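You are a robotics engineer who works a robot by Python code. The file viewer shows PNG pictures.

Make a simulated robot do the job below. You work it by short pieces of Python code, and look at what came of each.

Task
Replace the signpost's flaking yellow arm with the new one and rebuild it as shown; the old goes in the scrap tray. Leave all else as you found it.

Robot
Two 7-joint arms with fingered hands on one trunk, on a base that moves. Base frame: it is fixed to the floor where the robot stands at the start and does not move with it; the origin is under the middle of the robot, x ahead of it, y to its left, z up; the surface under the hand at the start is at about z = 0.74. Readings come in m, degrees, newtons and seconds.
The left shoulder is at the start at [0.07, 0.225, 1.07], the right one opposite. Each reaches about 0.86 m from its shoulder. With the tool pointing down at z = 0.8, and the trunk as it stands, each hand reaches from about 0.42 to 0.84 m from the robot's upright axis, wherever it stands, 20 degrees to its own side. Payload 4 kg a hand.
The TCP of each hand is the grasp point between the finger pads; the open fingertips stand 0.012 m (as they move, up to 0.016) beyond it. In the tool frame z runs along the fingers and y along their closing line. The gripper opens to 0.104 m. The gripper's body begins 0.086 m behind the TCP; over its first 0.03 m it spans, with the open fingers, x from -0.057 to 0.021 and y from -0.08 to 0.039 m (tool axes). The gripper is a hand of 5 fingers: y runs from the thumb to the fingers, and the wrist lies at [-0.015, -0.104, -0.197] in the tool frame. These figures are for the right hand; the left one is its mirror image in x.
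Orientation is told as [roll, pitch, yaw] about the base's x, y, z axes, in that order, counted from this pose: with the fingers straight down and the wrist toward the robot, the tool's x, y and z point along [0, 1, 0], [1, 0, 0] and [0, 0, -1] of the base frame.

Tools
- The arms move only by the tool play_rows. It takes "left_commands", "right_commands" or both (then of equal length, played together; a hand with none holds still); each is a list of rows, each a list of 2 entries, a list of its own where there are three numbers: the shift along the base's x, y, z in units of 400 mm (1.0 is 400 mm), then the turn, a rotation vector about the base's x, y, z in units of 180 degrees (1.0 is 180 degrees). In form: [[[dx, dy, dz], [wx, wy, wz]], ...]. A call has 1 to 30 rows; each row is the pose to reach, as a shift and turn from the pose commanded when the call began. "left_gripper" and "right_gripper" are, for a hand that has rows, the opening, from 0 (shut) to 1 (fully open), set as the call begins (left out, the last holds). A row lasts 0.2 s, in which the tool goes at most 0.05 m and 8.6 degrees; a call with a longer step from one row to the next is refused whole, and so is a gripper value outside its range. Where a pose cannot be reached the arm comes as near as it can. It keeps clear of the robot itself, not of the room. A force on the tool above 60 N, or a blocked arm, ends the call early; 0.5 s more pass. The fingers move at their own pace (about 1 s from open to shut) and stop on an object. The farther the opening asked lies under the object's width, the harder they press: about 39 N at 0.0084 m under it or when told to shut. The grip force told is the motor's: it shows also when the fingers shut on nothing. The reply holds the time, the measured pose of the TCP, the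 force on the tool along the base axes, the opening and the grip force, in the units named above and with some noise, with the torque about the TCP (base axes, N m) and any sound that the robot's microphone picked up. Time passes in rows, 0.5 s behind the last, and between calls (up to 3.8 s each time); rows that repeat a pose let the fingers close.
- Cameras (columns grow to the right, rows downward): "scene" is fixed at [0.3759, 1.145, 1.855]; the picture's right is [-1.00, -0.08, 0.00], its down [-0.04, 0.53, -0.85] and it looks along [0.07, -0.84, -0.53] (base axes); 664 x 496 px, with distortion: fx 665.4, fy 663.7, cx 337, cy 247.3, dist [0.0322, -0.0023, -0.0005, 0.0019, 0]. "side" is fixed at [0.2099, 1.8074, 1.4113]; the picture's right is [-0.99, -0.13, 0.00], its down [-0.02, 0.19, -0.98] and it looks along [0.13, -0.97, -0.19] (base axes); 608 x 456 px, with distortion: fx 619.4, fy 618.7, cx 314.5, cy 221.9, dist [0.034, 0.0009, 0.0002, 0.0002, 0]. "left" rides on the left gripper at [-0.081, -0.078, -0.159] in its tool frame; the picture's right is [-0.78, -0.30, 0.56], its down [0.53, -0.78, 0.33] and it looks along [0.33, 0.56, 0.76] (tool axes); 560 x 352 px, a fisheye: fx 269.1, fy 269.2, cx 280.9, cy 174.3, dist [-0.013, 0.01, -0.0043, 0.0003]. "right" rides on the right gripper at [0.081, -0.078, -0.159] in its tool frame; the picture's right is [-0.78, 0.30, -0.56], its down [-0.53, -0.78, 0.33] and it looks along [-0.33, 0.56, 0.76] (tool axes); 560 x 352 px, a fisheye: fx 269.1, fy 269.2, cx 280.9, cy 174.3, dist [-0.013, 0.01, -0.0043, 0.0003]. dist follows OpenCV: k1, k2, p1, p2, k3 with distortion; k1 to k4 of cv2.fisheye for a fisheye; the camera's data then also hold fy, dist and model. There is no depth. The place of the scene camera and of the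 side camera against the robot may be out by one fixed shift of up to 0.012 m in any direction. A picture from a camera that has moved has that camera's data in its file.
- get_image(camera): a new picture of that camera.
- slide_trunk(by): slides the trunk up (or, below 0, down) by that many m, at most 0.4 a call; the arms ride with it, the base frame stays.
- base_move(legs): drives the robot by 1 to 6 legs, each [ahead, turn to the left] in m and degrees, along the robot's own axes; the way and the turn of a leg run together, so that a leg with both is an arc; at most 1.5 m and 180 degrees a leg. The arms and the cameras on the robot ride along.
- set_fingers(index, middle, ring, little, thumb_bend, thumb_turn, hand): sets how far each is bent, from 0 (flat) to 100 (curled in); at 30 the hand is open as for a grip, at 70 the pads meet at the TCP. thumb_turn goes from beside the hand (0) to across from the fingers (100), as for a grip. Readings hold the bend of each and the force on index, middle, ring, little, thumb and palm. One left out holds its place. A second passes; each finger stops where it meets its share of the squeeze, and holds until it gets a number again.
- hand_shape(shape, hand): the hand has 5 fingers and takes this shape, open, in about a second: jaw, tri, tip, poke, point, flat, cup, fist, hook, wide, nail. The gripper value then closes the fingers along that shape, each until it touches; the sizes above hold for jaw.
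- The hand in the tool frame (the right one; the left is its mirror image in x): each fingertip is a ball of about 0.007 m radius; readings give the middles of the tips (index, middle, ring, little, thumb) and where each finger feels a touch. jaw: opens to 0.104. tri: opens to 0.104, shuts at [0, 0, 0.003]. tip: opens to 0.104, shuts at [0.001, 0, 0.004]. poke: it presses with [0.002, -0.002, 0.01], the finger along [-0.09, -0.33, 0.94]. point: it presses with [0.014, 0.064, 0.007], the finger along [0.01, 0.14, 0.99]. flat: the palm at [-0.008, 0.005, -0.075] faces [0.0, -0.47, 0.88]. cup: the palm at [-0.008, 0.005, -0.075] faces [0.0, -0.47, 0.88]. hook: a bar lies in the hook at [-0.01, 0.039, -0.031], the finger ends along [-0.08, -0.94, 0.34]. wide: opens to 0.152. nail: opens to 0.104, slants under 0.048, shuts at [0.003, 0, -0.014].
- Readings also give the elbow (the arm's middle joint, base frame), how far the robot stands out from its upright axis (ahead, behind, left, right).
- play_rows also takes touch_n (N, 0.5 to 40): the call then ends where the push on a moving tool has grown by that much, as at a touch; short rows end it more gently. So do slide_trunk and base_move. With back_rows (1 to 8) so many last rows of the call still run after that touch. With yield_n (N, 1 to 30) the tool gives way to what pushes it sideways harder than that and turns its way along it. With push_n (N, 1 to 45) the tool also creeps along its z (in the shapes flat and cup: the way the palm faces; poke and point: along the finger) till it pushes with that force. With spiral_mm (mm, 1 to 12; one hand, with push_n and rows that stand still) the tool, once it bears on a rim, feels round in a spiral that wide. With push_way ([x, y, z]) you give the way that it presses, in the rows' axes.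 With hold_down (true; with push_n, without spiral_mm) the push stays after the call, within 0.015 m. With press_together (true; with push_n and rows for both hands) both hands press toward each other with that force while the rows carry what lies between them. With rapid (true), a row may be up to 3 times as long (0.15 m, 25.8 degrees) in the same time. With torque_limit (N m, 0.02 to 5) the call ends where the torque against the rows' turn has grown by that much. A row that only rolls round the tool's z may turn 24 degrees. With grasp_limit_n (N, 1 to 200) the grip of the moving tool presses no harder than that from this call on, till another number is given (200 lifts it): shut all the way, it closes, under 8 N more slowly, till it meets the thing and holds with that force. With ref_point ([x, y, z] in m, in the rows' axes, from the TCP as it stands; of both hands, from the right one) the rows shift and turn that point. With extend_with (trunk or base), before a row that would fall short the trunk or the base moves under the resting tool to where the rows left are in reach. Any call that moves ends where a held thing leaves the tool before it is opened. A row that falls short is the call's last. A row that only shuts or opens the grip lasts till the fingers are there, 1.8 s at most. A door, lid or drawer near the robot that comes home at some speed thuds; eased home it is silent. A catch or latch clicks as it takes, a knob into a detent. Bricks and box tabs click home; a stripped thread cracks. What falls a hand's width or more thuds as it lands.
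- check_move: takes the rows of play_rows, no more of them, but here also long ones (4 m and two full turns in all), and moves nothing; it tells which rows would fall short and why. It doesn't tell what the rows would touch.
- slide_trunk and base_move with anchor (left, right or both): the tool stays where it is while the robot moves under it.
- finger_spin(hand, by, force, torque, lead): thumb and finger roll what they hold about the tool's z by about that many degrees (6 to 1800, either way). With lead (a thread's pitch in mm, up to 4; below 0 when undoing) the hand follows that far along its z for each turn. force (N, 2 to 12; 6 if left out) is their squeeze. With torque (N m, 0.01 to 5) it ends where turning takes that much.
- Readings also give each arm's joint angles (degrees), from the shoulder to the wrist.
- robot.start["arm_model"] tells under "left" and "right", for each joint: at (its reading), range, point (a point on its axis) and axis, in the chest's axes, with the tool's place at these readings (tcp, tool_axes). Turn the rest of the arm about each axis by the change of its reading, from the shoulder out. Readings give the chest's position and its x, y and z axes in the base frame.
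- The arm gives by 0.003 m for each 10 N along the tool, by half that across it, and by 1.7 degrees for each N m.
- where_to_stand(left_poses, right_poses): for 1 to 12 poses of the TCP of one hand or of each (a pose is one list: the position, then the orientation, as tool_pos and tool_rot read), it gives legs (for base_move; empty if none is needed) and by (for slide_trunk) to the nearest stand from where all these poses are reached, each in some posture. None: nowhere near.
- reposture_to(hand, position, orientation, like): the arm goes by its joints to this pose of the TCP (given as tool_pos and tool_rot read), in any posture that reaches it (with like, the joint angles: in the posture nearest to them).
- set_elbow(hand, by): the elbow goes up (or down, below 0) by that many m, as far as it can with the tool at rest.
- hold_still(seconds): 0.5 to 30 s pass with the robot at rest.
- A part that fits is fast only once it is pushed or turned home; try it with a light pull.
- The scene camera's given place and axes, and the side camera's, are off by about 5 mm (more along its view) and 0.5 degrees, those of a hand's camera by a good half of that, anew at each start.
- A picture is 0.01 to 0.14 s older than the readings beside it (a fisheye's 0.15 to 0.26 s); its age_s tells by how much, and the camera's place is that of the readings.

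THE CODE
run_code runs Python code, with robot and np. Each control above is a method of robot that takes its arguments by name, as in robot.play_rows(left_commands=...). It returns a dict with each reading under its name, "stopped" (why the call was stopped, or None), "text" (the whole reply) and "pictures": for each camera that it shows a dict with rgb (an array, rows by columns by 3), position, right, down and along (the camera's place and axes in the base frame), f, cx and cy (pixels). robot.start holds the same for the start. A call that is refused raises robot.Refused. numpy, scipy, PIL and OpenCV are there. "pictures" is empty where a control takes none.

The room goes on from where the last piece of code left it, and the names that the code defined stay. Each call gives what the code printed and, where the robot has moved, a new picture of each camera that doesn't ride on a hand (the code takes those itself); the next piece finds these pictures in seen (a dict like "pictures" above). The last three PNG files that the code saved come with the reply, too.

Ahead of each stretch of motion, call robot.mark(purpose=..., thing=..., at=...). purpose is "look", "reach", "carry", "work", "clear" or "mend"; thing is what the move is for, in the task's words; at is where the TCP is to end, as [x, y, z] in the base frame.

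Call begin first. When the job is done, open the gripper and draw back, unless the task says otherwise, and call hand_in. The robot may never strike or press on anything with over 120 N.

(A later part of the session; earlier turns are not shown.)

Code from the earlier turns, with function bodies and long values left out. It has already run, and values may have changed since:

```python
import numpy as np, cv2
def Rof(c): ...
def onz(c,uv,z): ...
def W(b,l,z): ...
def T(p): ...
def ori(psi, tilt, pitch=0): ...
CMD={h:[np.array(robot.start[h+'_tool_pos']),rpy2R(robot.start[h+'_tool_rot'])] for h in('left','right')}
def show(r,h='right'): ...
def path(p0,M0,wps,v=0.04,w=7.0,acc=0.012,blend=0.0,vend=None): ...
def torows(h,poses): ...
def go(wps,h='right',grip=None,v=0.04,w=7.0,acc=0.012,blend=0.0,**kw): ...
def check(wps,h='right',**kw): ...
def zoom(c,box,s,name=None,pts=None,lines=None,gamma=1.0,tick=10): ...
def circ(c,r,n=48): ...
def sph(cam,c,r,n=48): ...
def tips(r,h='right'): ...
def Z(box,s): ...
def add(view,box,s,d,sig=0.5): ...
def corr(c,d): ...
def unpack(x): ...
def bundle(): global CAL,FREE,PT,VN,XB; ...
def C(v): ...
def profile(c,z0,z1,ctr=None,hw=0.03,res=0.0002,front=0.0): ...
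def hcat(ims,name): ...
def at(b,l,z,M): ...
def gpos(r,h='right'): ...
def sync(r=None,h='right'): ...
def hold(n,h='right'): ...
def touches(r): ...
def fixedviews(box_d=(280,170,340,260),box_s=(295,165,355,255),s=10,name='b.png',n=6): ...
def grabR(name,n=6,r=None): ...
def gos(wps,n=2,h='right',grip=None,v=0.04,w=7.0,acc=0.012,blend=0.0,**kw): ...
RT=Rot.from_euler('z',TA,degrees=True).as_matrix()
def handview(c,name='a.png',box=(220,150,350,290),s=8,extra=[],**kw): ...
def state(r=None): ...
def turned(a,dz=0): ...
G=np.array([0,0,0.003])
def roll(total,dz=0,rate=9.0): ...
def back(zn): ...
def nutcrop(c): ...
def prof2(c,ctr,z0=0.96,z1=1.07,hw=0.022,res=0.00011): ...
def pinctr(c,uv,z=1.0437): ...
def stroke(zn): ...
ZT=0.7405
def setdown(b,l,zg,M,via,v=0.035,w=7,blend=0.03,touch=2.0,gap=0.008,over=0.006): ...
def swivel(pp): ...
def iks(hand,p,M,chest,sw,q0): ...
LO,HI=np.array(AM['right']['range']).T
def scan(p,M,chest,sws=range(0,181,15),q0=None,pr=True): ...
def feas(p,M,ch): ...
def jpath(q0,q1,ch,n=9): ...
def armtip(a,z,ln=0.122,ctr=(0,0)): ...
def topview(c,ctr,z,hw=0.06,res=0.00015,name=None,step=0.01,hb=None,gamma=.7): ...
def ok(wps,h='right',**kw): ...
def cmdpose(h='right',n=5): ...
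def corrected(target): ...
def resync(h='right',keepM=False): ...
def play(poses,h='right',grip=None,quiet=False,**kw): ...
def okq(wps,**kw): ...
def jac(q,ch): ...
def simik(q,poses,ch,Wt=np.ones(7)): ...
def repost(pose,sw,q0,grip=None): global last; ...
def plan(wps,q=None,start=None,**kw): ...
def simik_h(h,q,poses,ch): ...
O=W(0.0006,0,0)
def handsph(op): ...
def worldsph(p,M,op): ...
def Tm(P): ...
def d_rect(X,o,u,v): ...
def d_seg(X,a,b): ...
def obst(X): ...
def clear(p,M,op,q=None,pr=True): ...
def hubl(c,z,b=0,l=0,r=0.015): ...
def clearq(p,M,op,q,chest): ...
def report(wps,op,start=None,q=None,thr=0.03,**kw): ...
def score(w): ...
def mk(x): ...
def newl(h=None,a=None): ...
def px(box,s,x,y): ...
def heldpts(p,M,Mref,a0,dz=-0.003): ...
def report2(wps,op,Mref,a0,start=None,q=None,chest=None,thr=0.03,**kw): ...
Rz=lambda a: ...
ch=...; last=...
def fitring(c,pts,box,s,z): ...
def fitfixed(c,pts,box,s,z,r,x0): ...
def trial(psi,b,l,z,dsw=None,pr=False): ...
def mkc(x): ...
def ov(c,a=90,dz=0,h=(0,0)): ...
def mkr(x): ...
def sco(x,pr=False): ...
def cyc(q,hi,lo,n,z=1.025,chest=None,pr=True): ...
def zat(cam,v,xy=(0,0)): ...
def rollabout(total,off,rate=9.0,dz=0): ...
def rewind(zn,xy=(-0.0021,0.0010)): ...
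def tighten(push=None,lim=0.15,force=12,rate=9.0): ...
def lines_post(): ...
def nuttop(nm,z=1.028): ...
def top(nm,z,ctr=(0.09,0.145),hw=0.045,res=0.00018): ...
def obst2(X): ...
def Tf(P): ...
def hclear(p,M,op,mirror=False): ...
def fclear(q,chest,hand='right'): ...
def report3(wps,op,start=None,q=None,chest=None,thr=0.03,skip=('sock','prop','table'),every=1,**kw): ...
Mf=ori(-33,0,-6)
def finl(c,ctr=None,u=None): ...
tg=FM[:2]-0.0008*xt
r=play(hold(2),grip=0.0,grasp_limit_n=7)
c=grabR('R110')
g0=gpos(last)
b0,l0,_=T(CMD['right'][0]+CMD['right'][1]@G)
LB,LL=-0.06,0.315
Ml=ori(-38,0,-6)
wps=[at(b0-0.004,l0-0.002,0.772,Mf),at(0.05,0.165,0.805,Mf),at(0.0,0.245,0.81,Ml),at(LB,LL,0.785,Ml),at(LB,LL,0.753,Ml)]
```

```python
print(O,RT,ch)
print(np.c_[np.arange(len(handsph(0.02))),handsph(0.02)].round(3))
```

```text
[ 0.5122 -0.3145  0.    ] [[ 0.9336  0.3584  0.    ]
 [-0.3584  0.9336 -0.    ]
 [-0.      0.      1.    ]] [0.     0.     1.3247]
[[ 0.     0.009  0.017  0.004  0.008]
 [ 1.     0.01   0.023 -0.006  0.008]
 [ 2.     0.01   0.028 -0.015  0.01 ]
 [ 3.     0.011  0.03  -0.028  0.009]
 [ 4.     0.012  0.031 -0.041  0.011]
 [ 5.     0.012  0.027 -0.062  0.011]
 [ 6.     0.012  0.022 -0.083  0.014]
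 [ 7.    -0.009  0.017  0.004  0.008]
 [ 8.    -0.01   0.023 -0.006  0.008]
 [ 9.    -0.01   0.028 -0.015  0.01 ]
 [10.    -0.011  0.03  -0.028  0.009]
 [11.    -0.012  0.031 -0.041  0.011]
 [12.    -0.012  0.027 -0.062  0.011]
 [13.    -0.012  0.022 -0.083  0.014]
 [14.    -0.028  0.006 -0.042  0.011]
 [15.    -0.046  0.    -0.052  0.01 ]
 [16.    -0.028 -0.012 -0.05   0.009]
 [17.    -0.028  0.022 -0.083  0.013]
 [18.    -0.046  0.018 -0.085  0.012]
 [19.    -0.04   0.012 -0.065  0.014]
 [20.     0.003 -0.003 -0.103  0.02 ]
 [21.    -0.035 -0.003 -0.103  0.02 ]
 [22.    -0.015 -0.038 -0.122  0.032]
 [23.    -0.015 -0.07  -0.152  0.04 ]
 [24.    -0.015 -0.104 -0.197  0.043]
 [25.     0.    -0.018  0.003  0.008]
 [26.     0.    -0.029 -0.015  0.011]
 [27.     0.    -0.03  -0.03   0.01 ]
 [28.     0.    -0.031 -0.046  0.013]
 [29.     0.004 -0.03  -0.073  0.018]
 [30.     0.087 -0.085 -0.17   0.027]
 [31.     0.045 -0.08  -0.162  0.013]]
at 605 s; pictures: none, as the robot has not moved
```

```python
qn=np.array(last['right_joint angles'])
for tl in(-57,57):
  for psi in ((-20,0,20,40,60,80) if tl<0 else (-70,-50,-30,0,20,40)):
    p,M=at(0,0,1.07,ori(psi,tl)); out=[]
    for sw in(-20,-45,-70,-95,-120):
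        best=None
        for q0 in ([30,40,-50,90,0,-60,60],[30,60,-80,100,60,-40,30],[30,30,-30,100,-90,40,100],[20,70,-80,100,-60,-60,60]):
            q,e=iks('right',p,M,ch,sw,np.array(q0,float)); m=np.minimum(q-LO,HI-q).min()
            if e<0.01 and (best is None or m+(20 if q[5]<0 else 0)>best[0]): best=(m+(20 if q[5]<0 else 0),q,m)
        if best: out.append((sw,int(best[2]),best[1].round().astype(int).tolist()))
    print(tl,psi,out)
```

```text
-57 -20 [(-20, -8, [37, 6, -25, 86, -54, -124, 6]), (-45, -19, [46, 19, -46, 86, -25, -135, 23]), (-70, -21, [62, 28, -71, 86, 11, -137, 48]), (-95, -13, [80, 29, -99, 86, 44, -129, 69]), (-120, 0, [97, 23, -126, 86, 68, -114, 81])]
-57 0 [(-20, 2, [28, 9, -26, 102, -50, -112, -5]), (-45, -9, [39, 24, -46, 102, -26, -125, 13]), (-70, -13, [57, 34, -71, 102, 4, -129, 38]), (-95, -7, [80, 35, -101, 102, 33, -123, 61]), (-120, 6, [100, 27, -128, 102, 55, -109, 77])]
-57 20 [(-20, 15, [18, 13, -23, 116, -42, -99, -14]), (-45, 3, [30, 30, -42, 116, -24, -111, 5]), (-70, -1, [51, 42, -69, 116, -2, -116, 28]), (-95, 2, [79, 44, -103, 116, 20, -113, 51]), (-120, 12, [103, 34, -132, 116, 39, -102, 71])]
-57 40 [(-20, 16, [8, 17, -16, 127, -27, -84, -27]), (-45, 16, [18, 36, -33, 127, -17, -93, -6]), (-70, 16, [40, 51, -61, 127, -5, -97, 17]), (-95, 16, [76, 55, -103, 127, 8, -97, 40]), (-120, 9, [105, 44, -137, 127, 19, -91, 63])]
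-57 60 [(-20, 11, [0, 18, -2, 133, -2, -70, -47]), (-45, 11, [4, 40, -16, 133, -2, -71, -22]), (-70, 11, [19, 59, -40, 133, -2, -71, 3]), (-95, 11, [68, 69, -95, 133, -1, -72, 28]), (-120, 1, [110, 57, -145, 133, 0, -72, 52])]
-57 80 [(-20, 12, [-4, 17, 12, 131, 31, -65, -75]), (-45, 12, [-7, 39, 2, 131, 28, -54, -52]), (-70, 12, [-4, 61, -12, 131, 18, -44, -23]), (-95, 12, [37, 80, -63, 131, 1, -40, 11]), (-120, 8, [-57, 111, 21, 131, -16, -44, 46])]
57 -70 [(-20, 14, [1, 17, -14, 129, -37, -89, 120]), (-45, 14, [10, 38, -30, 129, -25, -101, 139]), (-70, 7, [32, 54, -59, 129, -10, -108, 162]), (-95, -14, [71, 57, -103, 129, 7, -108, 186]), (-120, -37, [101, 46, -139, 129, 23, -102, 210])]
57 -50 [(-20, 11, [-8, 17, 2, 133, -13, -68, 99]), (-45, 11, [-6, 39, -10, 133, -12, -73, 123]), (-70, 11, [6, 60, -31, 133, -10, -78, 147]), (-95, 1, [53, 72, -86, 133, -5, -81, 171]), (-120, -22, [105, 61, -146, 133, 0, -82, 194])]
57 -30 [(-20, 14, [-8, 15, 18, 129, 22, -60, 68]), (-45, 14, [-14, 37, 8, 129, 16, -52, 94]), (-70, 14, [-15, 59, -3, 129, 6, -47, 124]), (-95, 14, [5, 80, -34, 129, -6, -47, 156]), (-120, -13, [-60, 105, 20, 129, -16, -52, 186])]
57 0 [(-20, 31, [1, 21, 27, 113, 63, -71, 29]), (-45, 31, [-8, 40, 17, 113, 72, -52, 39]), (-70, 31, [-14, 59, 7, 113, 79, -31, 47]), (-95, 31, [-13, 80, -9, 113, 83, -10, 56]), (-120, 20, [-46, 101, 9, 113, 97, 12, 56])]
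57 20 [(-20, 30, [11, 27, 25, 97, 78, -84, 13]), (-45, 47, [4, 44, 12, 97, 94, -65, 14]), (-70, 47, [2, 62, -4, 97, 113, -46, 8]), (-95, 19, [23, 79, -41, 97, 144, -31, -11]), (-120, 0, [-65, 104, 30, 97, 15, 28, 130])]
57 40 [(-20, 16, [23, 30, 17, 79, 86, -98, -2]), (-45, 33, [20, 46, -1, 79, 105, -82, -4]), (-70, 38, [26, 61, -25, 79, 126, -67, -11]), (-95, 12, [54, 71, -70, 79, 151, -56, -25]), (-120, 15, [98, 68, -132, 79, 2, 53, 136])]
at 605 s; pictures: none, as the robot has not moved
```

```python
_ob2=obst2
def d_box(X,lo,hi):
    return np.linalg.norm(np.maximum(np.maximum(np.array(lo)-X,X-np.array(hi)),0),axis=1)
def obst2(X):
    D=_ob2(X); D.pop('sock'); D['block']=d_box(X,(-0.075,0.165,0.74),(0.012,0.24,0.762)); D['map']=d_box(X,(-0.075,-0.035,0.75),(-0.04,0.035,0.82)); return D
def mins(ps,Q,op,skip=('table','prop')):
    m={}
    for p,qq in zip(ps,Q):
        for d in(hclear(*p,op),fclear(qq,ch)):
            for k,v in d.items():
                if k not in skip: m[k]=min(m.get(k,1),v[0])
    k=min(m,key=m.get); return k,m[k]
for LB,LL in((-0.06,0.30),(-0.03,0.30),(0.0,0.29),(0.02,0.29),(-0.12,0.26),(-0.11,0.3)):
  for p1 in(-35,-20,-5):
    Ml=ori(p1,0,-6)
    wps=[at(b0-0.004,l0-0.002,0.772,Mf),at(0.05,0.165,0.805,Mf),at(0.01,0.235,0.805,Ml),at(LB,LL,0.785,Ml),at(LB,LL,0.753,Ml)]
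    ps=path(*CMD['right'],wps,v=0.03,blend=0.012); Q=simik(qn,ps,ch); m1=np.minimum(Q-LO,HI-Q).min(0)
    M2=ori(p1+90,25); w2=[at(LB,LL,0.785,Ml),at(LB,LL,0.785,M2),at(LB,LL,0.754,M2)]
    ps2=path(*ps[-1],w2,v=0.03,w=8); Q2=simik(Q[-1],ps2,ch); m2=np.minimum(Q2-LO,HI-Q2).min(0)
    print(LB,LL,p1,'lay',Q[-1].round().astype(int),m1.min().round(),mins(ps[5:],Q[5:],0.035),'| regrip',Q2[-1].round().astype(int),m2.min().round(),mins(ps2,Q2,0.045))
```

```text
-0.06 0.3 -35 lay [ 43 -24 -57  12 -17 -72 117] -1.0 ('block', 0.0217) | regrip [ 42  12 -68  42  97 -31 -29] 4.0 ('blue', 0.0086)
-0.06 0.3 -20 lay [ 35 -11 -62  40 -17 -74 104] 12.0 ('block', 0.0278) | regrip [ 49  -1 -59  12 106 -49 -62] 10.0 ('blue', -0.006)
-0.06 0.3 -5 lay [ 33  -3 -64  52 -16 -68  93] 20.0 ('block', 0.0302) | regrip [ 53  -7 -61  -2 107 -63 -77] -4.0 ('blue', 0.0037)
-0.03 0.3 -35 lay [ 55 -33 -54 -16 -16 -57 120] -18.0 ('block', 0.0217) | regrip [ 55 -10 -46 -11 -72  43 109] -52.0 ('blue', -0.0073)
-0.03 0.3 -20 lay [ 40 -13 -60  30 -16 -68 103] 10.0 ('block', 0.0278) | regrip [ 55 -10 -49 -10 105 -54 -76] -43.0 ('blue', -0.0014)
-0.03 0.3 -5 lay [ 36  -4 -63  45 -15 -64  92] 19.0 ('block', 0.0298) | regrip [ 52  -2 -61   9 104 -62 -72] 7.0 ('blue', -0.0049)
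0.0 0.29 -35 lay [ 45 -18 -53  16 -17 -71 111] -7.0 ('block', 0.0143) | regrip [ 40  10 -54  38  89 -40 -34] 1.0 ('blue', -0.0277)
0.0 0.29 -20 lay [ 44 -15 -59  20 -15 -62 103] 8.0 ('block', 0.0223) | regrip [ -713   539 -1042  -101   366   224  -552] -895.0 ('blue', -0.0048)
0.0 0.29 -5 lay [ 39  -4 -62  40 -13 -59  91] 19.0 ('block', 0.0301) | regrip [-151  468  -73  485  204  138   -1] -341.0 ('block', -0.0025)
0.02 0.29 -35 lay [ 39 -10 -54  38 -15 -81 105] 5.0 ('card', 0.0201) | regrip [ 60  -7 -40 -17 102 -46 -74] -19.0 ('blue', -0.026)
0.02 0.29 -20 lay [ 51 -23 -58  -2 -14 -50 105] -4.0 ('card', 0.0187) | regrip [1452 -379  358  -27   57 1479 -983] -1364.0 ('blue', -0.0088)
0.02 0.29 -5 lay [ 42  -7 -62  32 -12 -55  90] 16.0 ('card', 0.0194) | regrip [-264   28   28  -24  363  -46  -25] -246.0 ('blue', -0.0287)
-0.12 0.26 -35 lay [ 27  -8 -60  53 -20 -91 114] 15.0 ('block', 0.0066) | regrip [ 48  26 -96  66  97 -14  -6] 16.0 ('block', 0.0106)
-0.12 0.26 -20 lay [ 25  -1 -64  63 -20 -85 104] 22.0 ('block', 0.0083) | regrip [ 43  21 -81  55 108 -34 -38] 23.0 ('block', 0.0124)
-0.12 0.26 -5 lay [ 24   6 -67  71 -19 -77  95] 27.0 ('block', 0.0061) | regrip [ 45  14 -77  41 112 -50 -58] 29.0 ('blue', -0.0044)
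-0.11 0.3 -35 lay [ 33 -17 -59  36 -19 -85 116] 6.0 ('block', 0.0243) | regrip [ 45  19 -86  57  92 -20  -8] 8.0 ('block', 0.0219)
-0.11 0.3 -20 lay [ 30  -9 -64  51 -20 -82 105] 14.0 ('block', 0.0285) | regrip [ 43  13 -74  45 104 -38 -40] 15.0 ('blue', 0.0259)
-0.11 0.3 -5 lay [ 28  -2 -67  61 -19 -75  95] 21.0 ('block', 0.0301) | regrip [ 47   1 -69  21 109 -54 -65] 19.0 ('blue', 0.0173)
at 605 s; pictures: none, as the robot has not moved
```

```python
for LB,LL in((-0.08,-0.24),(-0.07,-0.27),(-0.09,-0.22)):
  for p1 in(-70,-55,-40):
    Ml=ori(p1,0,-6); Mm=ori(-30,0,-6)
    wps=[at(b0-0.004,l0-0.002,0.772,Mf),at(0.05,0.165,0.805,Mf),at(-0.03,0.195,0.81,Mm),at(-0.14,0.13,0.81,Mm),at(-0.205,0.0,0.81,Mm),at(-0.19,-0.17,0.81,ori((p1-30)/2,0,-6)),at(LB,LL,0.785,Ml),at(LB,LL,0.753,Ml)]
    ps=path(*CMD['right'],wps,v=0.035,blend=0.015); Q=simik(qn,ps,ch); m1=np.minimum(Q-LO,HI-Q).min(0)
    M2=ori(p1+90,25); w2=[at(LB,LL,0.785,Ml),at(LB,LL,0.785,M2),at(LB,LL,0.754,M2)]
    ps2=path(*ps[-1],w2,v=0.03,w=8); Q2=simik(Q[-1],ps2,ch); m2=np.minimum(Q2-LO,HI-Q2).min(0)
    M3=ori(50,-57); w3=[at(LB,LL,0.79,M2),at(-0.12,-0.2,0.95,ori(p1+90,5)),at(-0.09,-0.12,1.09,ori(40,-25)),at(0,0,1.10,M3),at(0,0,1.065,M3)]
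    ps3=path(*ps2[-1],w3,v=0.035,w=8,blend=0.02); Q3=simik(Q2[-1],ps3,ch); m3=np.minimum(Q3-LO,HI-Q3).min(0)
    print(LB,LL,p1,'lay',len(ps),Q[-1].round().astype(int),m1.min().round(),mins(ps[7:],Q[7:],0.035),'| regrip',Q2[-1].round().astype(int),m2.min().round(),mins(ps2,Q2,0.045),'| post',Q3[-1].round().astype(int),m3.min().round(),Q3[:,1].max().round(),mins(ps3[:-4],Q3[:-4],0.02))
```

```text
-0.08 -0.24 -70 lay 25 [  1  50 -36  86   6 -83 126] 13.0 ('yellow', 0.0043) | regrip [-11  61 -27  59 -29  34 109] 29.0 ('yellow', 0.0051) | post [-237   20  191  130   16  -75   92] -171.0 82.0 ('sheet', 0.031)
-0.08 -0.24 -55 lay 25 [ -2  56 -41  90   3 -73 123] 13.0 ('teal', 0.0282) | regrip [  2  59 -36  47 -34  50 102] 39.0 ('sheet', 0.0161) | post [ 45  60 -69 130  -3 -85  20] 1.0 109.0 ('sheet', 0.0305)
-0.08 -0.24 -40 lay 25 [ -3  61 -46  92  -2 -62 121] 13.0 ('teal', 0.0282) | regrip [ 15  54 -43  33 -42  66  93] 31.0 ('sheet', 0.0161) | post [-63 144  23 130  13 -80  74] 1.0 144.0 ('sheet', 0.0217)
-0.07 -0.27 -70 lay 25 [  0  52 -35  83   8 -79 125] 13.0 ('yellow', 0.003) | regrip [ -5  60 -30  49 -28  41 106] 33.0 ('yellow', 0.0037) | post [-236   17  189  130   17  -75   96] -170.0 82.0 ('sheet', 0.0225)
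-0.07 -0.27 -55 lay 25 [ -2  58 -41  87   5 -68 122] 13.0 ('sheet', 0.025) | regrip [  9  56 -37  34 -36  58  98] 32.0 ('sheet', 0.0074) | post [ 45  60 -69 130  -3 -85  20] 1.0 109.0 ('sheet', 0.022)
-0.07 -0.27 -40 lay 25 [ -4  64 -46  89  -1 -57 121] 13.0 ('sheet', 0.021) | regrip [ 27  47 -43   7 -49  78  84] 5.0 ('sheet', 0.0075) | post [-65 140  26 130  12 -81  70] 1.0 140.0 ('sheet', 0.0132)
-0.09 -0.22 -70 lay 24 [  0  49 -37  88   5 -86 127] 13.0 ('yellow', 0.0143) | regrip [-14  61 -24  65 -32  30 112] 26.0 ('yellow', 0.0149) | post [-237   21  192  130   16  -76   91] -171.0 82.0 ('sheet', 0.04)
-0.09 -0.22 -55 lay 24 [ -2  54 -42  92   2 -76 124] 13.0 ('teal', 0.0285) | regrip [ -2  60 -34  55 -35  45 104] 36.0 ('sheet', 0.0248) | post [ 37  58 -60 130  -4 -85  15] 1.0 110.0 ('sheet', 0.0396)
-0.09 -0.22 -40 lay 24 [ -3  60 -47  94  -3 -65 121] 13.0 ('teal', 0.0285) | regrip [ 10  57 -43  43 -41  59  96] 41.0 ('sheet', 0.0248) | post [-63 144  23 130  13 -80  74] 1.0 144.0 ('sheet', 0.0307)
at 605 s; pictures: none, as the robot has not moved
```

```python
def mins(ps,Q,op,chest,skip=('table','prop')):
    m={}
    for p,qq in zip(ps,Q):
        for d in(hclear(*p,op),fclear(qq,chest)):
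            for k,v in d.items():
                if k not in skip: m[k]=min(m.get(k,1),v[0])
    k=min(m,key=m.get); return k,m[k]
for dz in(0.06,0.10):
 c2=ch-[0,0,dz]
 for LB,LL in((-0.07,0.32),(-0.05,0.34),(-0.085,0.31)):
  for p1 in(-40,-25):
    Ml=ori(p1,0,-6)
    wps=[at(b0-0.004,l0-0.002,0.772,Mf),at(0.05,0.165,0.805,Mf),at(0.01,0.235,0.805,ori(-28,0,-6))]
    ps=path(*CMD['right'],wps,v=0.03,blend=0.012); Q=simik(qn,ps,ch); q=Q[-1]
    for s in np.linspace(0,1,6): q=simik(q,[ps[-1]],ch+(c2-ch)*s)[-1]
    ps=path(*ps[-1],[at(LB,LL,0.785,Ml),at(LB,LL,0.753,Ml)],v=0.03); Q=simik(q,ps,c2); m1=np.minimum(Q-LO,HI-Q).min(0)
    M2=ori(p1+90,25); w2=[at(LB,LL,0.785,Ml),at(LB,LL,0.785,M2),at(LB,LL,0.754,M2)]
    ps2=path(*ps[-1],w2,v=0.03,w=8); Q2=simik(Q[-1],ps2,c2); m2=np.minimum(Q2-LO,HI-Q2).min(0)
    M3=ori(50,-57); w3=[at(LB,LL,0.80,M2),at(-0.06,0.28,0.95,ori(p1+90,5)),at(-0.04,0.17,1.09,ori(50,-30)),at(0,0,1.10,M3),at(0,0,1.065,M3)]
    ps3=path(*ps2[-1],w3,v=0.035,w=8,blend=0.02); Q3=simik(Q2[-1],ps3,c2); m3=np.minimum(Q3-LO,HI-Q3).min(0)
    print(dz,LB,LL,p1,'lay',Q[-1].round().astype(int),m1.min().round(),mins(ps,Q,0.035,c2),'| regrip',Q2[-1].round().astype(int),m2.min().round(),mins(ps2,Q2,0.045,c2),'| post',Q3[-1].round().astype(int),m3.min().round(),Q3[:,1].max().round(),mins(ps3[:-4],Q3[:-4],0.02,c2))
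```

```text
0.06 -0.07 0.32 -40 lay [ 42 -20 -55  32 -16 -90 114] 3.0 ('block', 0.0313) | regrip [ 42  18 -67  62  69 -33   7] 4.0 ('block', 0.0329) | post [ 69  64 -84 135  10 -89  24] 8.0 64.0 ('blue', 0.0362)
0.06 -0.07 0.32 -25 lay [ 37 -11 -60  49 -16 -88 103] 12.0 ('block', 0.0313) | regrip [ 44  13 -62  50  87 -44 -25] 12.0 ('blue', 0.0128) | post [ 69  64 -85 135  10 -89  24] 8.0 64.0 ('blue', 0.0126)
0.06 -0.05 0.34 -40 lay [ 43 -20 -54  32 -16 -90 113] -8.0 ('block', 0.0316) | regrip [ 73 -17 -18 -39 -79  34  95] -60.0 ('blue', 0.041) | post [ 101  -52  -57 -120   -6   44   13] -123.0 -18.0 ('blue', 0.041)
0.06 -0.05 0.34 -25 lay [ 42 -17 -59  36 -15 -81 103] 6.0 ('block', 0.0318) | regrip [ 47   5 -56  37  86 -47 -33] 7.0 ('blue', 0.0145) | post [ 66  63 -81 135   9 -89  22] 8.0 64.0 ('blue', 0.0145)
0.06 -0.085 0.31 -40 lay [ 38 -17 -56  42 -17 -94 113] 6.0 ('block', 0.029) | regrip [ 41  21 -70  68  66 -31  13] 7.0 ('block', 0.0261) | post [ 70  64 -86 135  10 -89  24] 8.0 64.0 ('block', 0.0345)
0.06 -0.085 0.31 -25 lay [ 34  -9 -61  56 -17 -91 103] 14.0 ('block', 0.0299) | regrip [ 43  17 -66  57  86 -41 -21] 15.0 ('blue', 0.0172) | post [ 72  64 -87 135  10 -89  25] 8.0 64.0 ('blue', 0.0171)
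0.1 -0.07 0.32 -40 lay [ 41 -16 -55  45 -16 -99 110] 7.0 ('block', 0.0313) | regrip [ 41  20 -61  71  62 -40  12] 7.0 ('teal', 0.0296) | post [ 69  64 -76 136  16 -92  18] 7.0 64.0 ('teal', 0.0348)
0.1 -0.07 0.32 -25 lay [ 38  -9 -59  59 -15 -95  99] 14.0 ('block', 0.0313) | regrip [ 44  16 -59  60  79 -48 -16] 14.0 ('blue', 0.0116) | post [ 70  64 -77 136  16 -91  19] 7.0 64.0 ('blue', 0.0115)
0.1 -0.05 0.34 -40 lay [ 48 -23 -53  28 -15 -90 111] 0.0 ('block', 0.0316) | regrip [ 42  15 -58  62  64 -41   6] 1.0 ('blue', 0.0311) | post [ 67  63 -74 136  16 -92  18] 7.0 63.0 ('blue', 0.031)
0.1 -0.05 0.34 -25 lay [ 42 -14 -58  48 -14 -90 100] 9.0 ('block', 0.0318) | regrip [ 46  10 -54  49  80 -50 -22] 10.0 ('blue', 0.0104) | post [ 68  64 -74 136  16 -92  18] 7.0 64.0 ('blue', 0.0103)
0.1 -0.085 0.31 -40 lay [  38  -14  -56   52  -17 -102  110] 8.0 ('block', 0.029) | regrip [ 40  23 -63  76  60 -39  17] 8.0 ('block', 0.0261) | post [ 71  64 -77 136  16 -91  19] 7.0 64.0 ('teal', 0.0333)
0.1 -0.085 0.31 -25 lay [ 35  -7 -60  64 -15 -97 100] 13.0 ('block', 0.0299) | regrip [ 43  19 -61  66  79 -46 -12] 13.0 ('blue', 0.0165) | post [ 72  64 -79 136  17 -91  20] 7.0 64.0 ('blue', 0.0164)
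at 605 s; pictures: none, as the robot has not moved
```

```python
for LB,LL,p1 in((-0.10,0.30,-25),(-0.10,0.295,-22),(-0.105,0.30,-28)):
    Ml=ori(p1,0,-6)
    wps=[at(b0-0.005,l0-0.002,0.770,Mf),at(0.05,0.165,0.797,Mf),at(0.0,0.235,0.805,ori(-28,0,-6)),at(LB+0.01,LL-0.005,0.79,Ml),at(LB,LL,0.775,Ml),at(LB,LL,0.753,Ml)]
    ps=path(*CMD['right'],wps,v=0.03,blend=0.012); Q=simik(qn,ps,ch); m1=np.minimum(Q-LO,HI-Q).min(0)
    M2=ori(p1+90,25); w2=[at(LB,LL,0.785,Ml),at(LB,LL,0.785,M2),at(LB,LL,0.754,M2)]
    ps2=path(*ps[-1],w2,v=0.03,w=8); Q2=simik(Q[-1],ps2,ch); m2=np.minimum(Q2-LO,HI-Q2).min(0)
    M3=ori(50,-57); w3=[at(LB,LL,0.80,M2),at(-0.09,0.28,0.95,ori(p1+90,5)),at(-0.04,0.17,1.09,ori(50,-30)),at(0,0,1.10,M3),at(0,0,1.065,M3)]
    ps3=path(*ps2[-1],w3,v=0.035,w=8,blend=0.02); Q3=simik(Q2[-1],ps3,ch); m3=np.minimum(Q3-LO,HI-Q3).min(0)
    print(LB,LL,p1,'lay',Q[-1].round().astype(int),m1.min().round(),mins(ps[5:],Q[5:],0.035,ch),'| regrip',Q2[-1].round().astype(int),m2.min().round(),mins(ps2,Q2,0.045,ch),'| post',Q3[-1].round().astype(int),m3.min().round(),Q3[:,1].max().round(),mins(ps3[:-4],Q3[:-4],0.02,ch))
    print(ok(wps),ok(wps+w2),ok(wps+w2+w3))
```

```text
-0.1 0.3 -25 lay [ 32 -11 -62  44 -19 -82 109] 12.0 ('block', 0.0256) | regrip [ 43  14 -74  46 102 -34 -35] 13.0 ('blue', 0.0244) | post [  76   61 -104  130    2  -85   36] 12.0 62.0 ('blue', 0.0244)
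True True True
-0.1 0.295 -22 lay [ 31  -9 -63  49 -19 -81 106] 14.0 ('block', 0.0222) | regrip [ 43  13 -73  44 103 -37 -40] 15.0 ('blue', 0.0174) | post [  75   61 -104  130    2  -85   36] 12.0 62.0 ('blue', 0.0174)
True True True
-0.105 0.3 -28 lay [ 32 -13 -61  43 -19 -83 111] 10.0 ('block', 0.0247) | regrip [ 43  16 -78  51 100 -30 -28] 11.0 ('block', 0.0271) | post [  77   61 -106  130    3  -85   37] 12.0 62.0 ('blue', 0.0333)
True True True
at 605 s; pictures: scene, side
```

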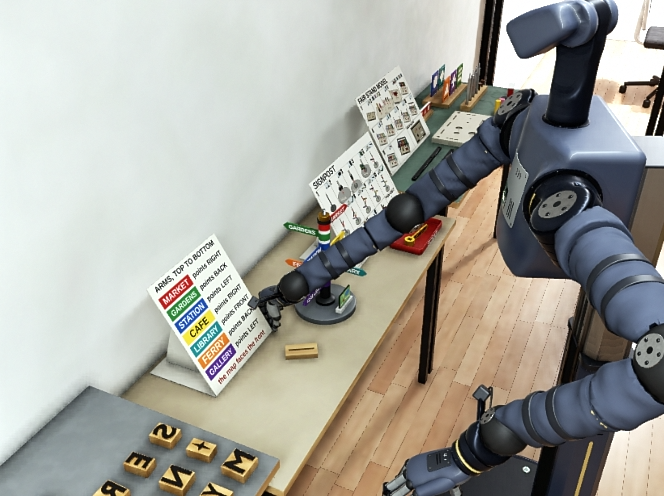

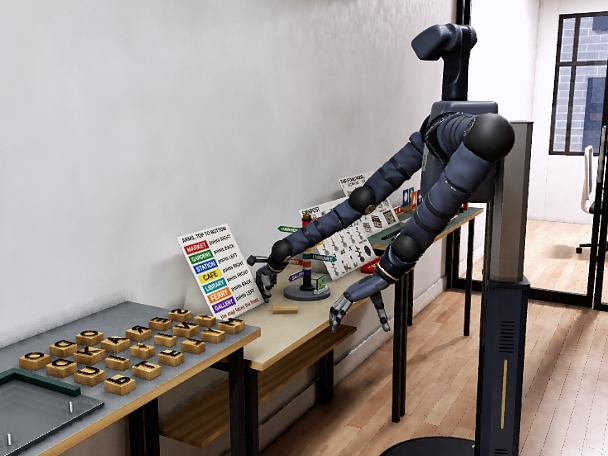

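```python
LB,LL,p1=-0.10,0.30,-26; Ml=ori(p1,0,-6)
wps=[at(b0-0.006,l0-0.003,0.770,Mf),at(0.05,0.160,0.795,Mf),at(0.0,0.235,0.805,ori(-28,0,-6)),at(LB+0.012,LL-0.005,0.792,Ml),at(LB,LL,0.778,Ml),at(LB,LL,0.764,Ml)]
Q=report3(wps,0.03,v=0.025,acc=0.006,blend=0.008,skip=('table',),thr=0.02)
if ok(wps):
    robot.mark(purpose='mend',thing='fallen finial: to the open table for a grip that leaves its socket free',at=at(LB,LL,0.753,Ml)[0].tolist())
    r=gos(wps,n=1,v=0.025,acc=0.006,blend=0.008); touches(r); print(gpos(r),r['right_fingertips'])
    c=grabR('R111'); handview(c,'a.png',box=(220,160,350,300),s=6)
```

```text
[0.089 0.14  0.758] [ 43   3 -52  31 -10 -64 100] {'card': (0.0037, 25), 'blue': (0.0155, 23), 'prop': (0.0087, 25)} fore {}
[0.085 0.139 0.768] [ 41   5 -51  38 -10 -68  98] {'card': (0.0113, 4), 'blue': (0.0109, 23), 'prop': (0.0189, 25)} fore {}
[0.074 0.145 0.778] [ 40   6 -51  44 -10 -72  98] {'card': (0.0085, 2), 'blue': (0.0154, 23)} fore {}
[0.058 0.155 0.789] [ 38   7 -52  51 -10 -77  98] {'card': (0.0109, 2), 'purple': (0.0175, 15), 'blue': (0.0177, 22)} fore {}
[0.043 0.17  0.796] [ 37   6 -52  54 -11 -80  98] {'purple': (0.0124, 15), 'blue': (0.0169, 21)} fore {}
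[0.03  0.19  0.799] [ 37   5 -53  55 -11 -82  98] {} fore {}
[0.017 0.21  0.802] [ 37   3 -54  55 -12 -83  99] {} fore {}
[0.004 0.23  0.804] [ 37   1 -55  55 -13 -84  99] {} fore {}
[-0.014  0.245  0.803] [ 36  -1 -56  56 -14 -85 100] {} fore {}
[-0.034  0.258  0.8  ] [ 35  -3 -57  56 -15 -86 101] {} fore {}
[-0.053  0.271  0.797] [ 34  -4 -59  56 -16 -87 102] {} fore {}
[-0.073  0.285  0.794] [ 33  -6 -60  55 -17 -88 104] {} fore {}
[-0.09   0.295  0.789] [ 32  -8 -61  54 -18 -89 105] {} fore {}
[-0.099  0.299  0.778] [ 32 -10 -61  51 -18 -87 106] {} fore {}
[-0.1    0.3    0.769] [ 32 -10 -62  49 -19 -85 108] {} fore {}
[-0.1    0.3    0.764] [ 32 -11 -62  47 -19 -85 108] {} fore {}
margin [ 98.  12.  85.  29. 145.  26.  64.] rows 16 sw -29
t 608.7 stop None | T [-0.1005  0.2986  0.7675] rot [-0.2, -5.7, -47.0] F [-0.1, -0.3, 0.2] tq [0.0, -0.01, 0.01] open 0.0305 grip 5.0 ff [1.9, 2.1, 0.1, 0.0, 4.0, 0.1] q [40.8, -7.8, -82.8, 47.6, 3.0, -86.0, 117.9] elbow [-0.267  0.06   1.081]
right_touch [[0.0057, 0.0156, 0.0027], [-0.006, 0.016, 0.0034], None, None, [0.0003, -0.019, 0.0001]]
[-0.1002  0.2985  0.7645] [[0.0093, 0.0192, 0.0025], [-0.0077, 0.0193, 0.0039], [-0.0256, -0.0052, -0.0643], [-0.0367, -0.0063, -0.0686], [-0.0002, -0.0235, 0.0027]]
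at 609 s; pictures: scene, side, a.png
```

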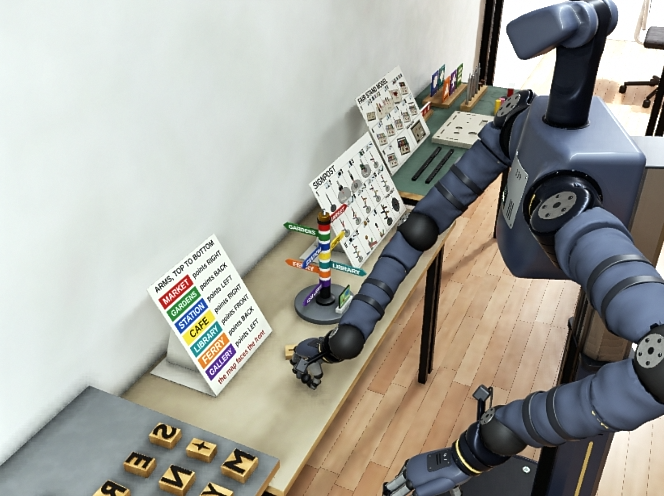

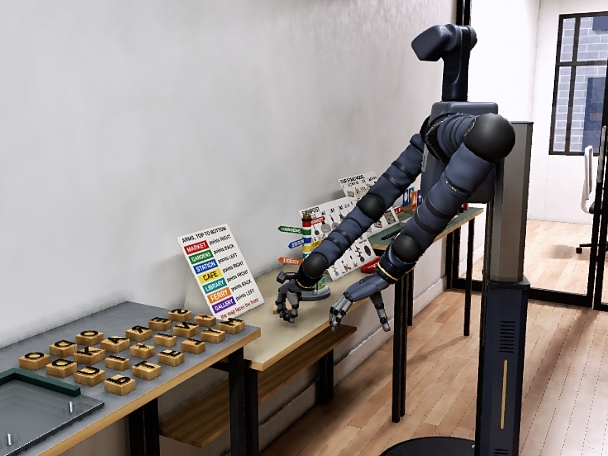

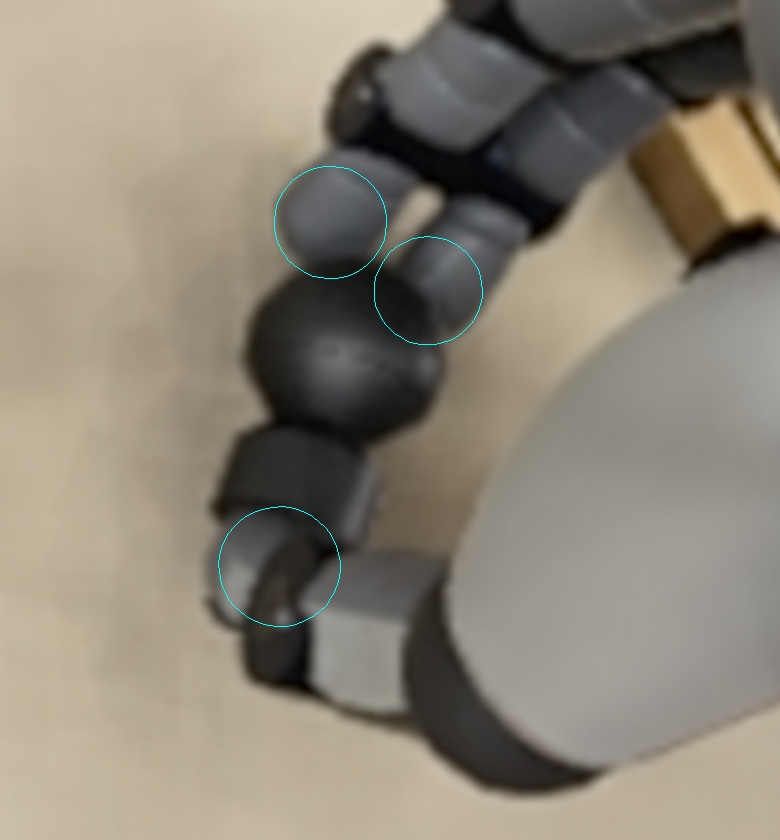

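```python
r=go([at(LB,LL,0.7495,Ml)],v=0.002,acc=0.003,touch_n=1.5); touches(r); print(gpos(r),r['right_mean force'] if 'right_mean force' in r else '')
c=grabR('R112'); handview(c,'a.png',box=(220,160,350,300),s=6)
```

```text
t 610.9 stop stopped in row 8 (right hand): the force on the tool changed by as much as was asked; the commanded pose now lies on the row's line, as far along as the tool got | T [-0.1002  0.299   0.7563] rot [-0.2, -5.7, -47.0] F [0.3, -0.3, 1.0] tq [0.01, -0.02, -0.02] open 0.0298 grip 5.8 ff [2.1, 2.3, 0.0, 0.0, 4.2, 0.0] q [40.3, -9.6, -82.8, 43.1, 2.4, -83.2, 118.2] elbow [-0.274  0.068  1.08 ]
right_touch [[0.0056, 0.0163, 0.004], [-0.0046, 0.0152, 0.0041], None, None, [0.0004, -0.0189, 0.0013]]
[-0.0999  0.2988  0.7533]
at 611 s; pictures: scene, side, a.png
```

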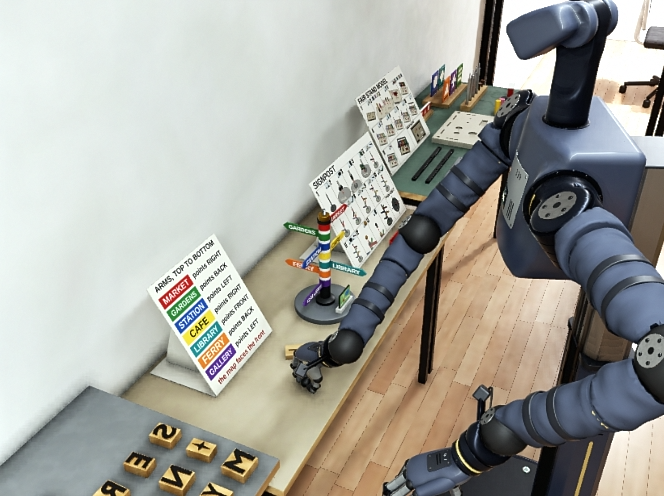

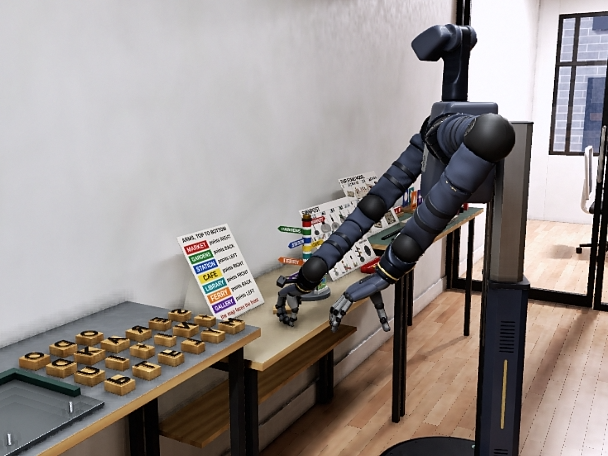

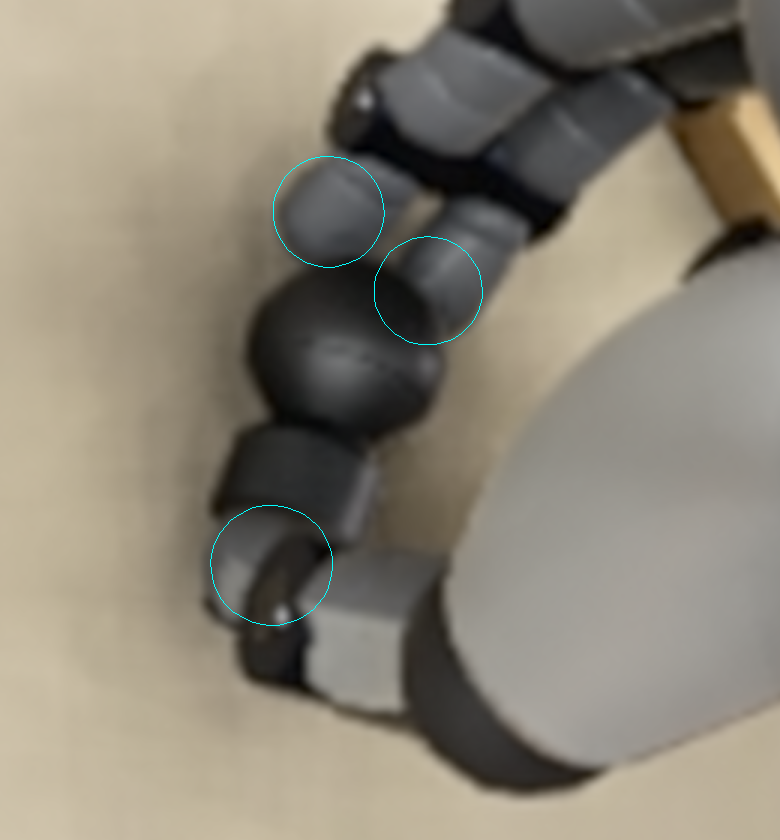

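```python
r=play(hold(2),grip=0.048/0.104); touches(r); print(gpos(r))
c=grabR('R113'); handview(c,'a.png',box=(220,160,350,300),s=6)
```

```text
t 612.6 stop None | T [-0.1012  0.2992  0.7561] rot [-0.2, -5.7, -47.0] F [0.2, 0.5, 1.4] tq [0.02, 0.02, -0.01] open 0.0475 grip 0.0 ff [0.1, 0.0, 0.0, 0.0, 0.5, 0.1] q [40.2, -9.4, -82.8, 43.4, 2.4, -83.3, 118.3] elbow [-0.274  0.068  1.08 ]
right_touch [None, None, None, None, [0.004, -0.0362, 0.0118]]
[-0.1009  0.2991  0.7531]
at 613 s; pictures: scene, side, a.png
```

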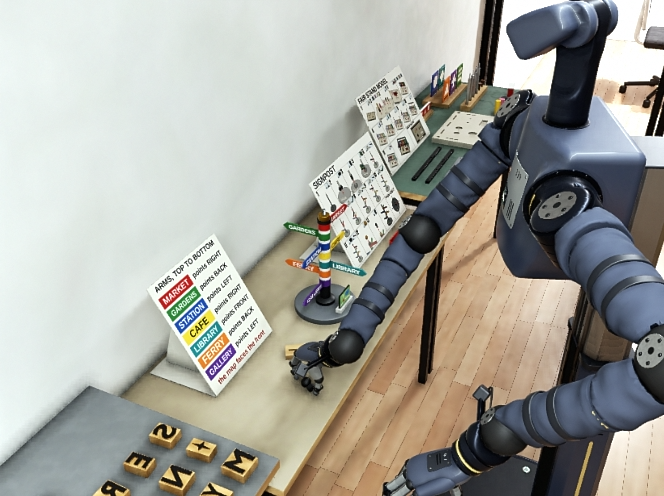

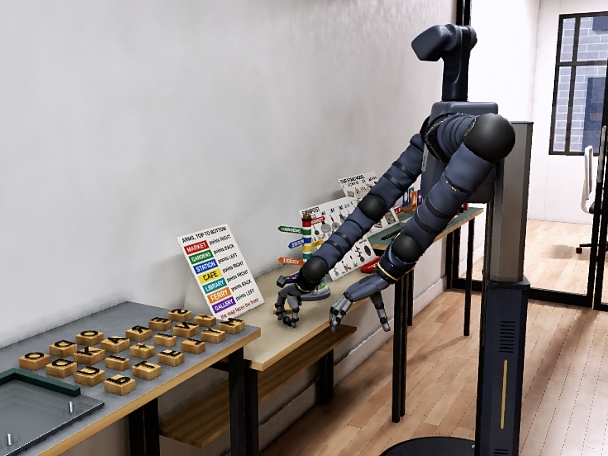

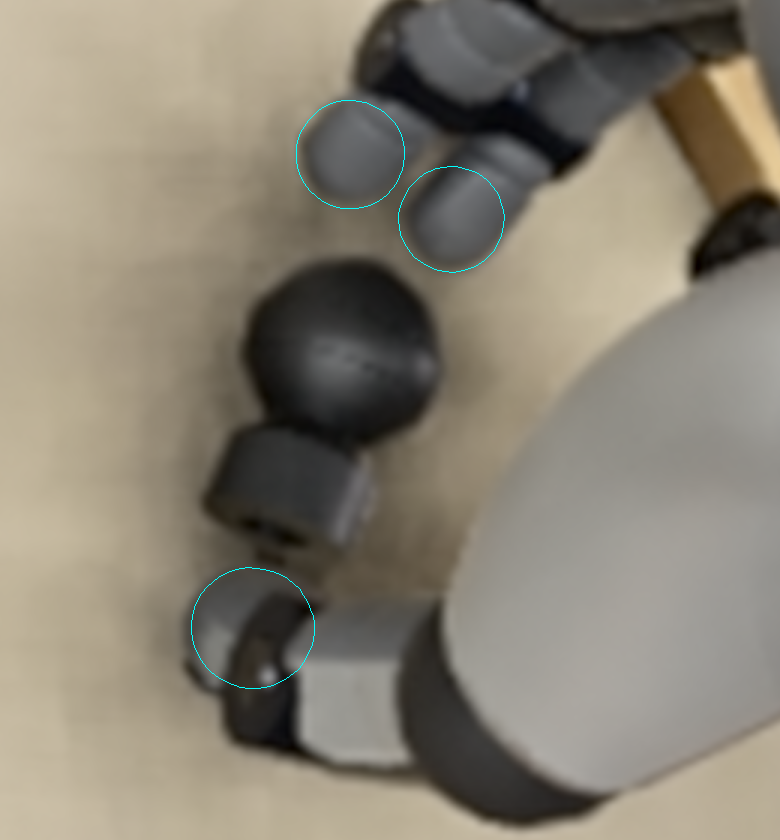

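```python
c=C('R113'); box=(220,160,350,300)
FC=T(onz(c,px(box,6,342,352),ZT+0.0120)); 
mo=T(onz(c,px(box,6,275,527),ZT+0.0088)); FU=(mo-FC)/np.linalg.norm(mo-FC)
print(FC,mo,FU,np.linalg.norm(mo-FC),np.degrees(np.arctan2(FU[1],FU[0])))
handview(c,'a.png',box=(245,195,305,260),s=14,extra=finl(c))
zoom(c,(245,195,305,260),14,'b.png',gamma=.5)
```

```text
[-0.0953  0.2978  0.7525] [-0.1167  0.3083  0.7493] [-0.89    0.4362 -0.1331] 0.024049206566537192 153.8919870838657
at 613 s; pictures: a.png, b.png
```

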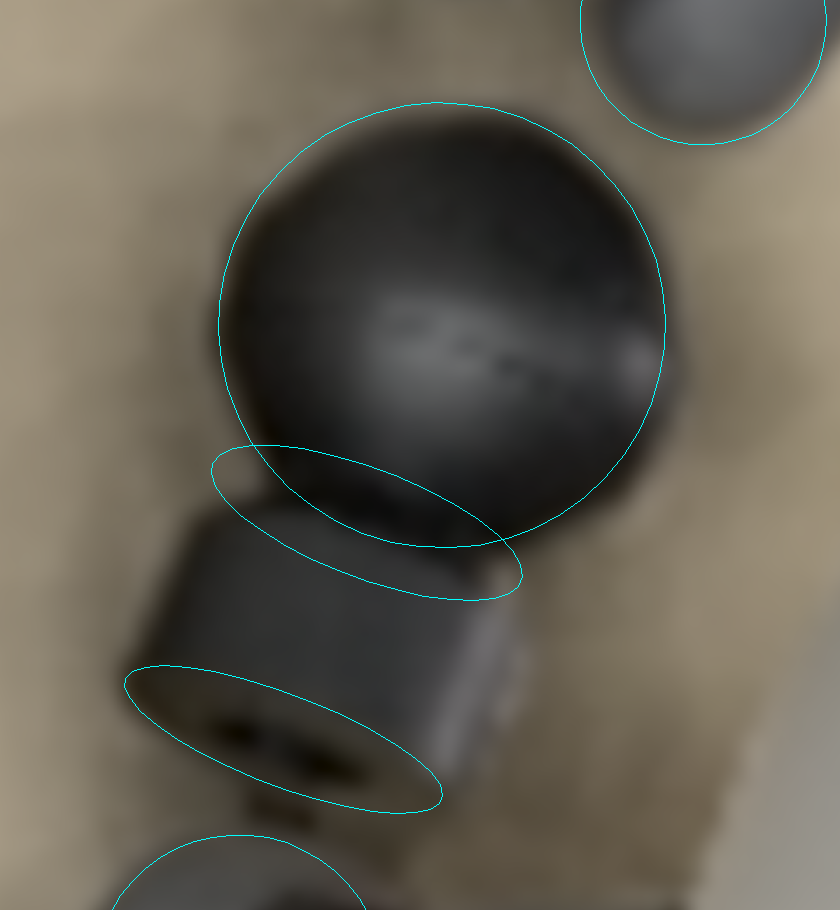

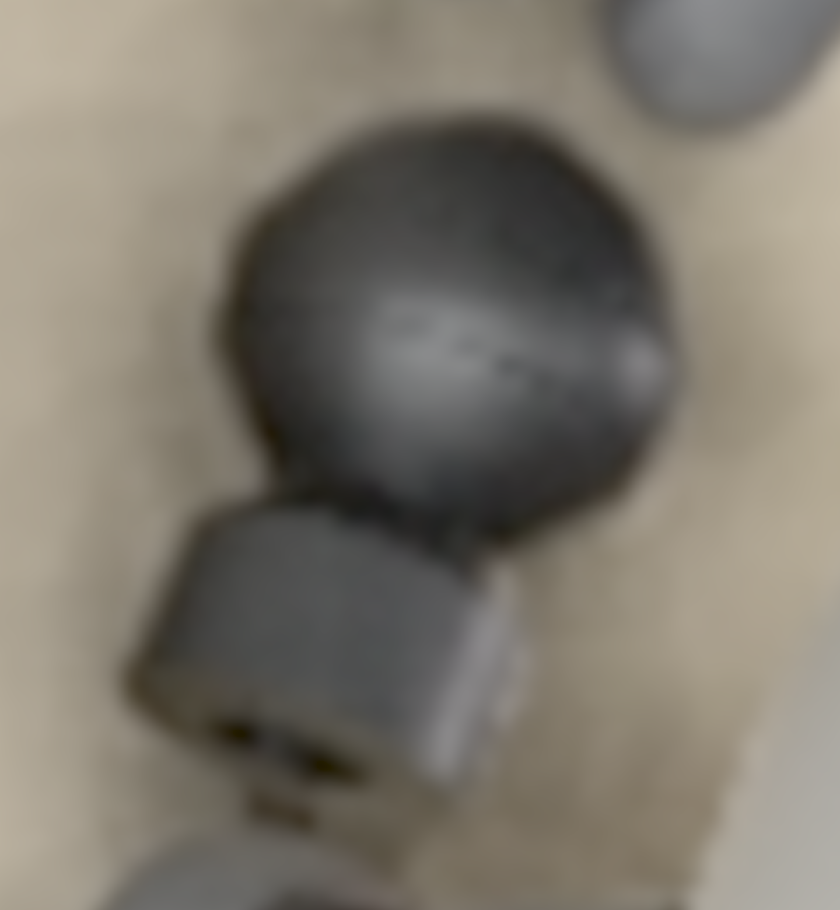

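```python
FC=T(onz(c,px((245,195,305,260),14,450,338),ZT+0.0120)); mo=T(onz(c,px((245,195,305,260),14,290,750),ZT+0.009)); FU=(mo-FC)/np.linalg.norm(mo-FC)
az=np.degrees(np.arctan2(FU[1],FU[0])); print(FC,az,np.linalg.norm(mo-FC))
M2=ori(az-90,25); bn,ln,zn=T(CMD['right'][0]+CMD['right'][1]@G)
wps=[at(bn,ln,0.778,Ml),at(FC[0]-0.005,FC[1]+0.004,0.79,ori(20,8,-3)),at(FC[0],FC[1],0.778,M2),at(FC[0],FC[1],0.772,M2)]
Q=report3(wps+[at(FC[0],FC[1],0.754,M2)],0.044,v=0.025,w=8,acc=0.01,blend=0.006,skip=('table','prop'),thr=0.035)
print(ok(wps+[at(FC[0],FC[1],0.754,M2)]))
```

```text
[-0.0956  0.2978  0.7525] 153.3098150931516 0.024378379044393002
[-0.1    0.299  0.762] [ 41  -8 -83  47   3 -86 118] {'block': (0.0271, 9)} fore {}
[-0.1    0.3    0.778] [ 41  -6 -82  53   3 -88 117] {} fore {}
[-0.1   0.3   0.78] [ 41  -1 -84  60   3 -85 113] {} fore {}
[-0.1    0.3    0.782] [ 42   3 -86  66   3 -81 110] {} fore {}
[-0.1    0.301  0.784] [ 42   7 -87  71   3 -76 106] {} fore {}
[-0.1    0.301  0.786] [ 43  11 -89  74   3 -70 102] {} fore {}
[-0.1    0.301  0.788] [ 44  14 -90  77   4 -63  98] {} fore {}
[-0.101  0.302  0.79 ] [ 46  17 -91  79   6 -56  94] {} fore {}
[-0.1    0.301  0.788] [ 47  19 -93  79  10 -47  89] {} fore {}
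[-0.099  0.301  0.786] [ 50  21 -95  77  17 -37  82] {} fore {}
[-0.098  0.3    0.784] [  54   22 -101   74   27  -26   74] {} fore {}
[-0.097  0.299  0.782] [  61   20 -112   69   43  -13   65] {} fore {}
[-0.096  0.299  0.78 ] [  72   11 -138   63   61    6   66] {} fore {}
[-0.096  0.298  0.777] [  74    4 -154   55   59   22   78] {'blue': (0.024, 24)} fore {'blue': 0.0247}
[-0.096  0.298  0.762] [  71    2 -156   49   58   25   81] {'blue': (0.022, 24), 'block': (0.0262, 26)} fore {'blue': 0.0228}
[-0.096  0.298  0.754] [  69    1 -157   47   58   26   82] {'blue': (0.022, 24), 'block': (0.0237, 26)} fore {'blue': 0.0228}
margin [ 96.  15. -10.  45. 103.  27.  54.] rows 16 sw -151
True
at 613 s; pictures: scene, side
```

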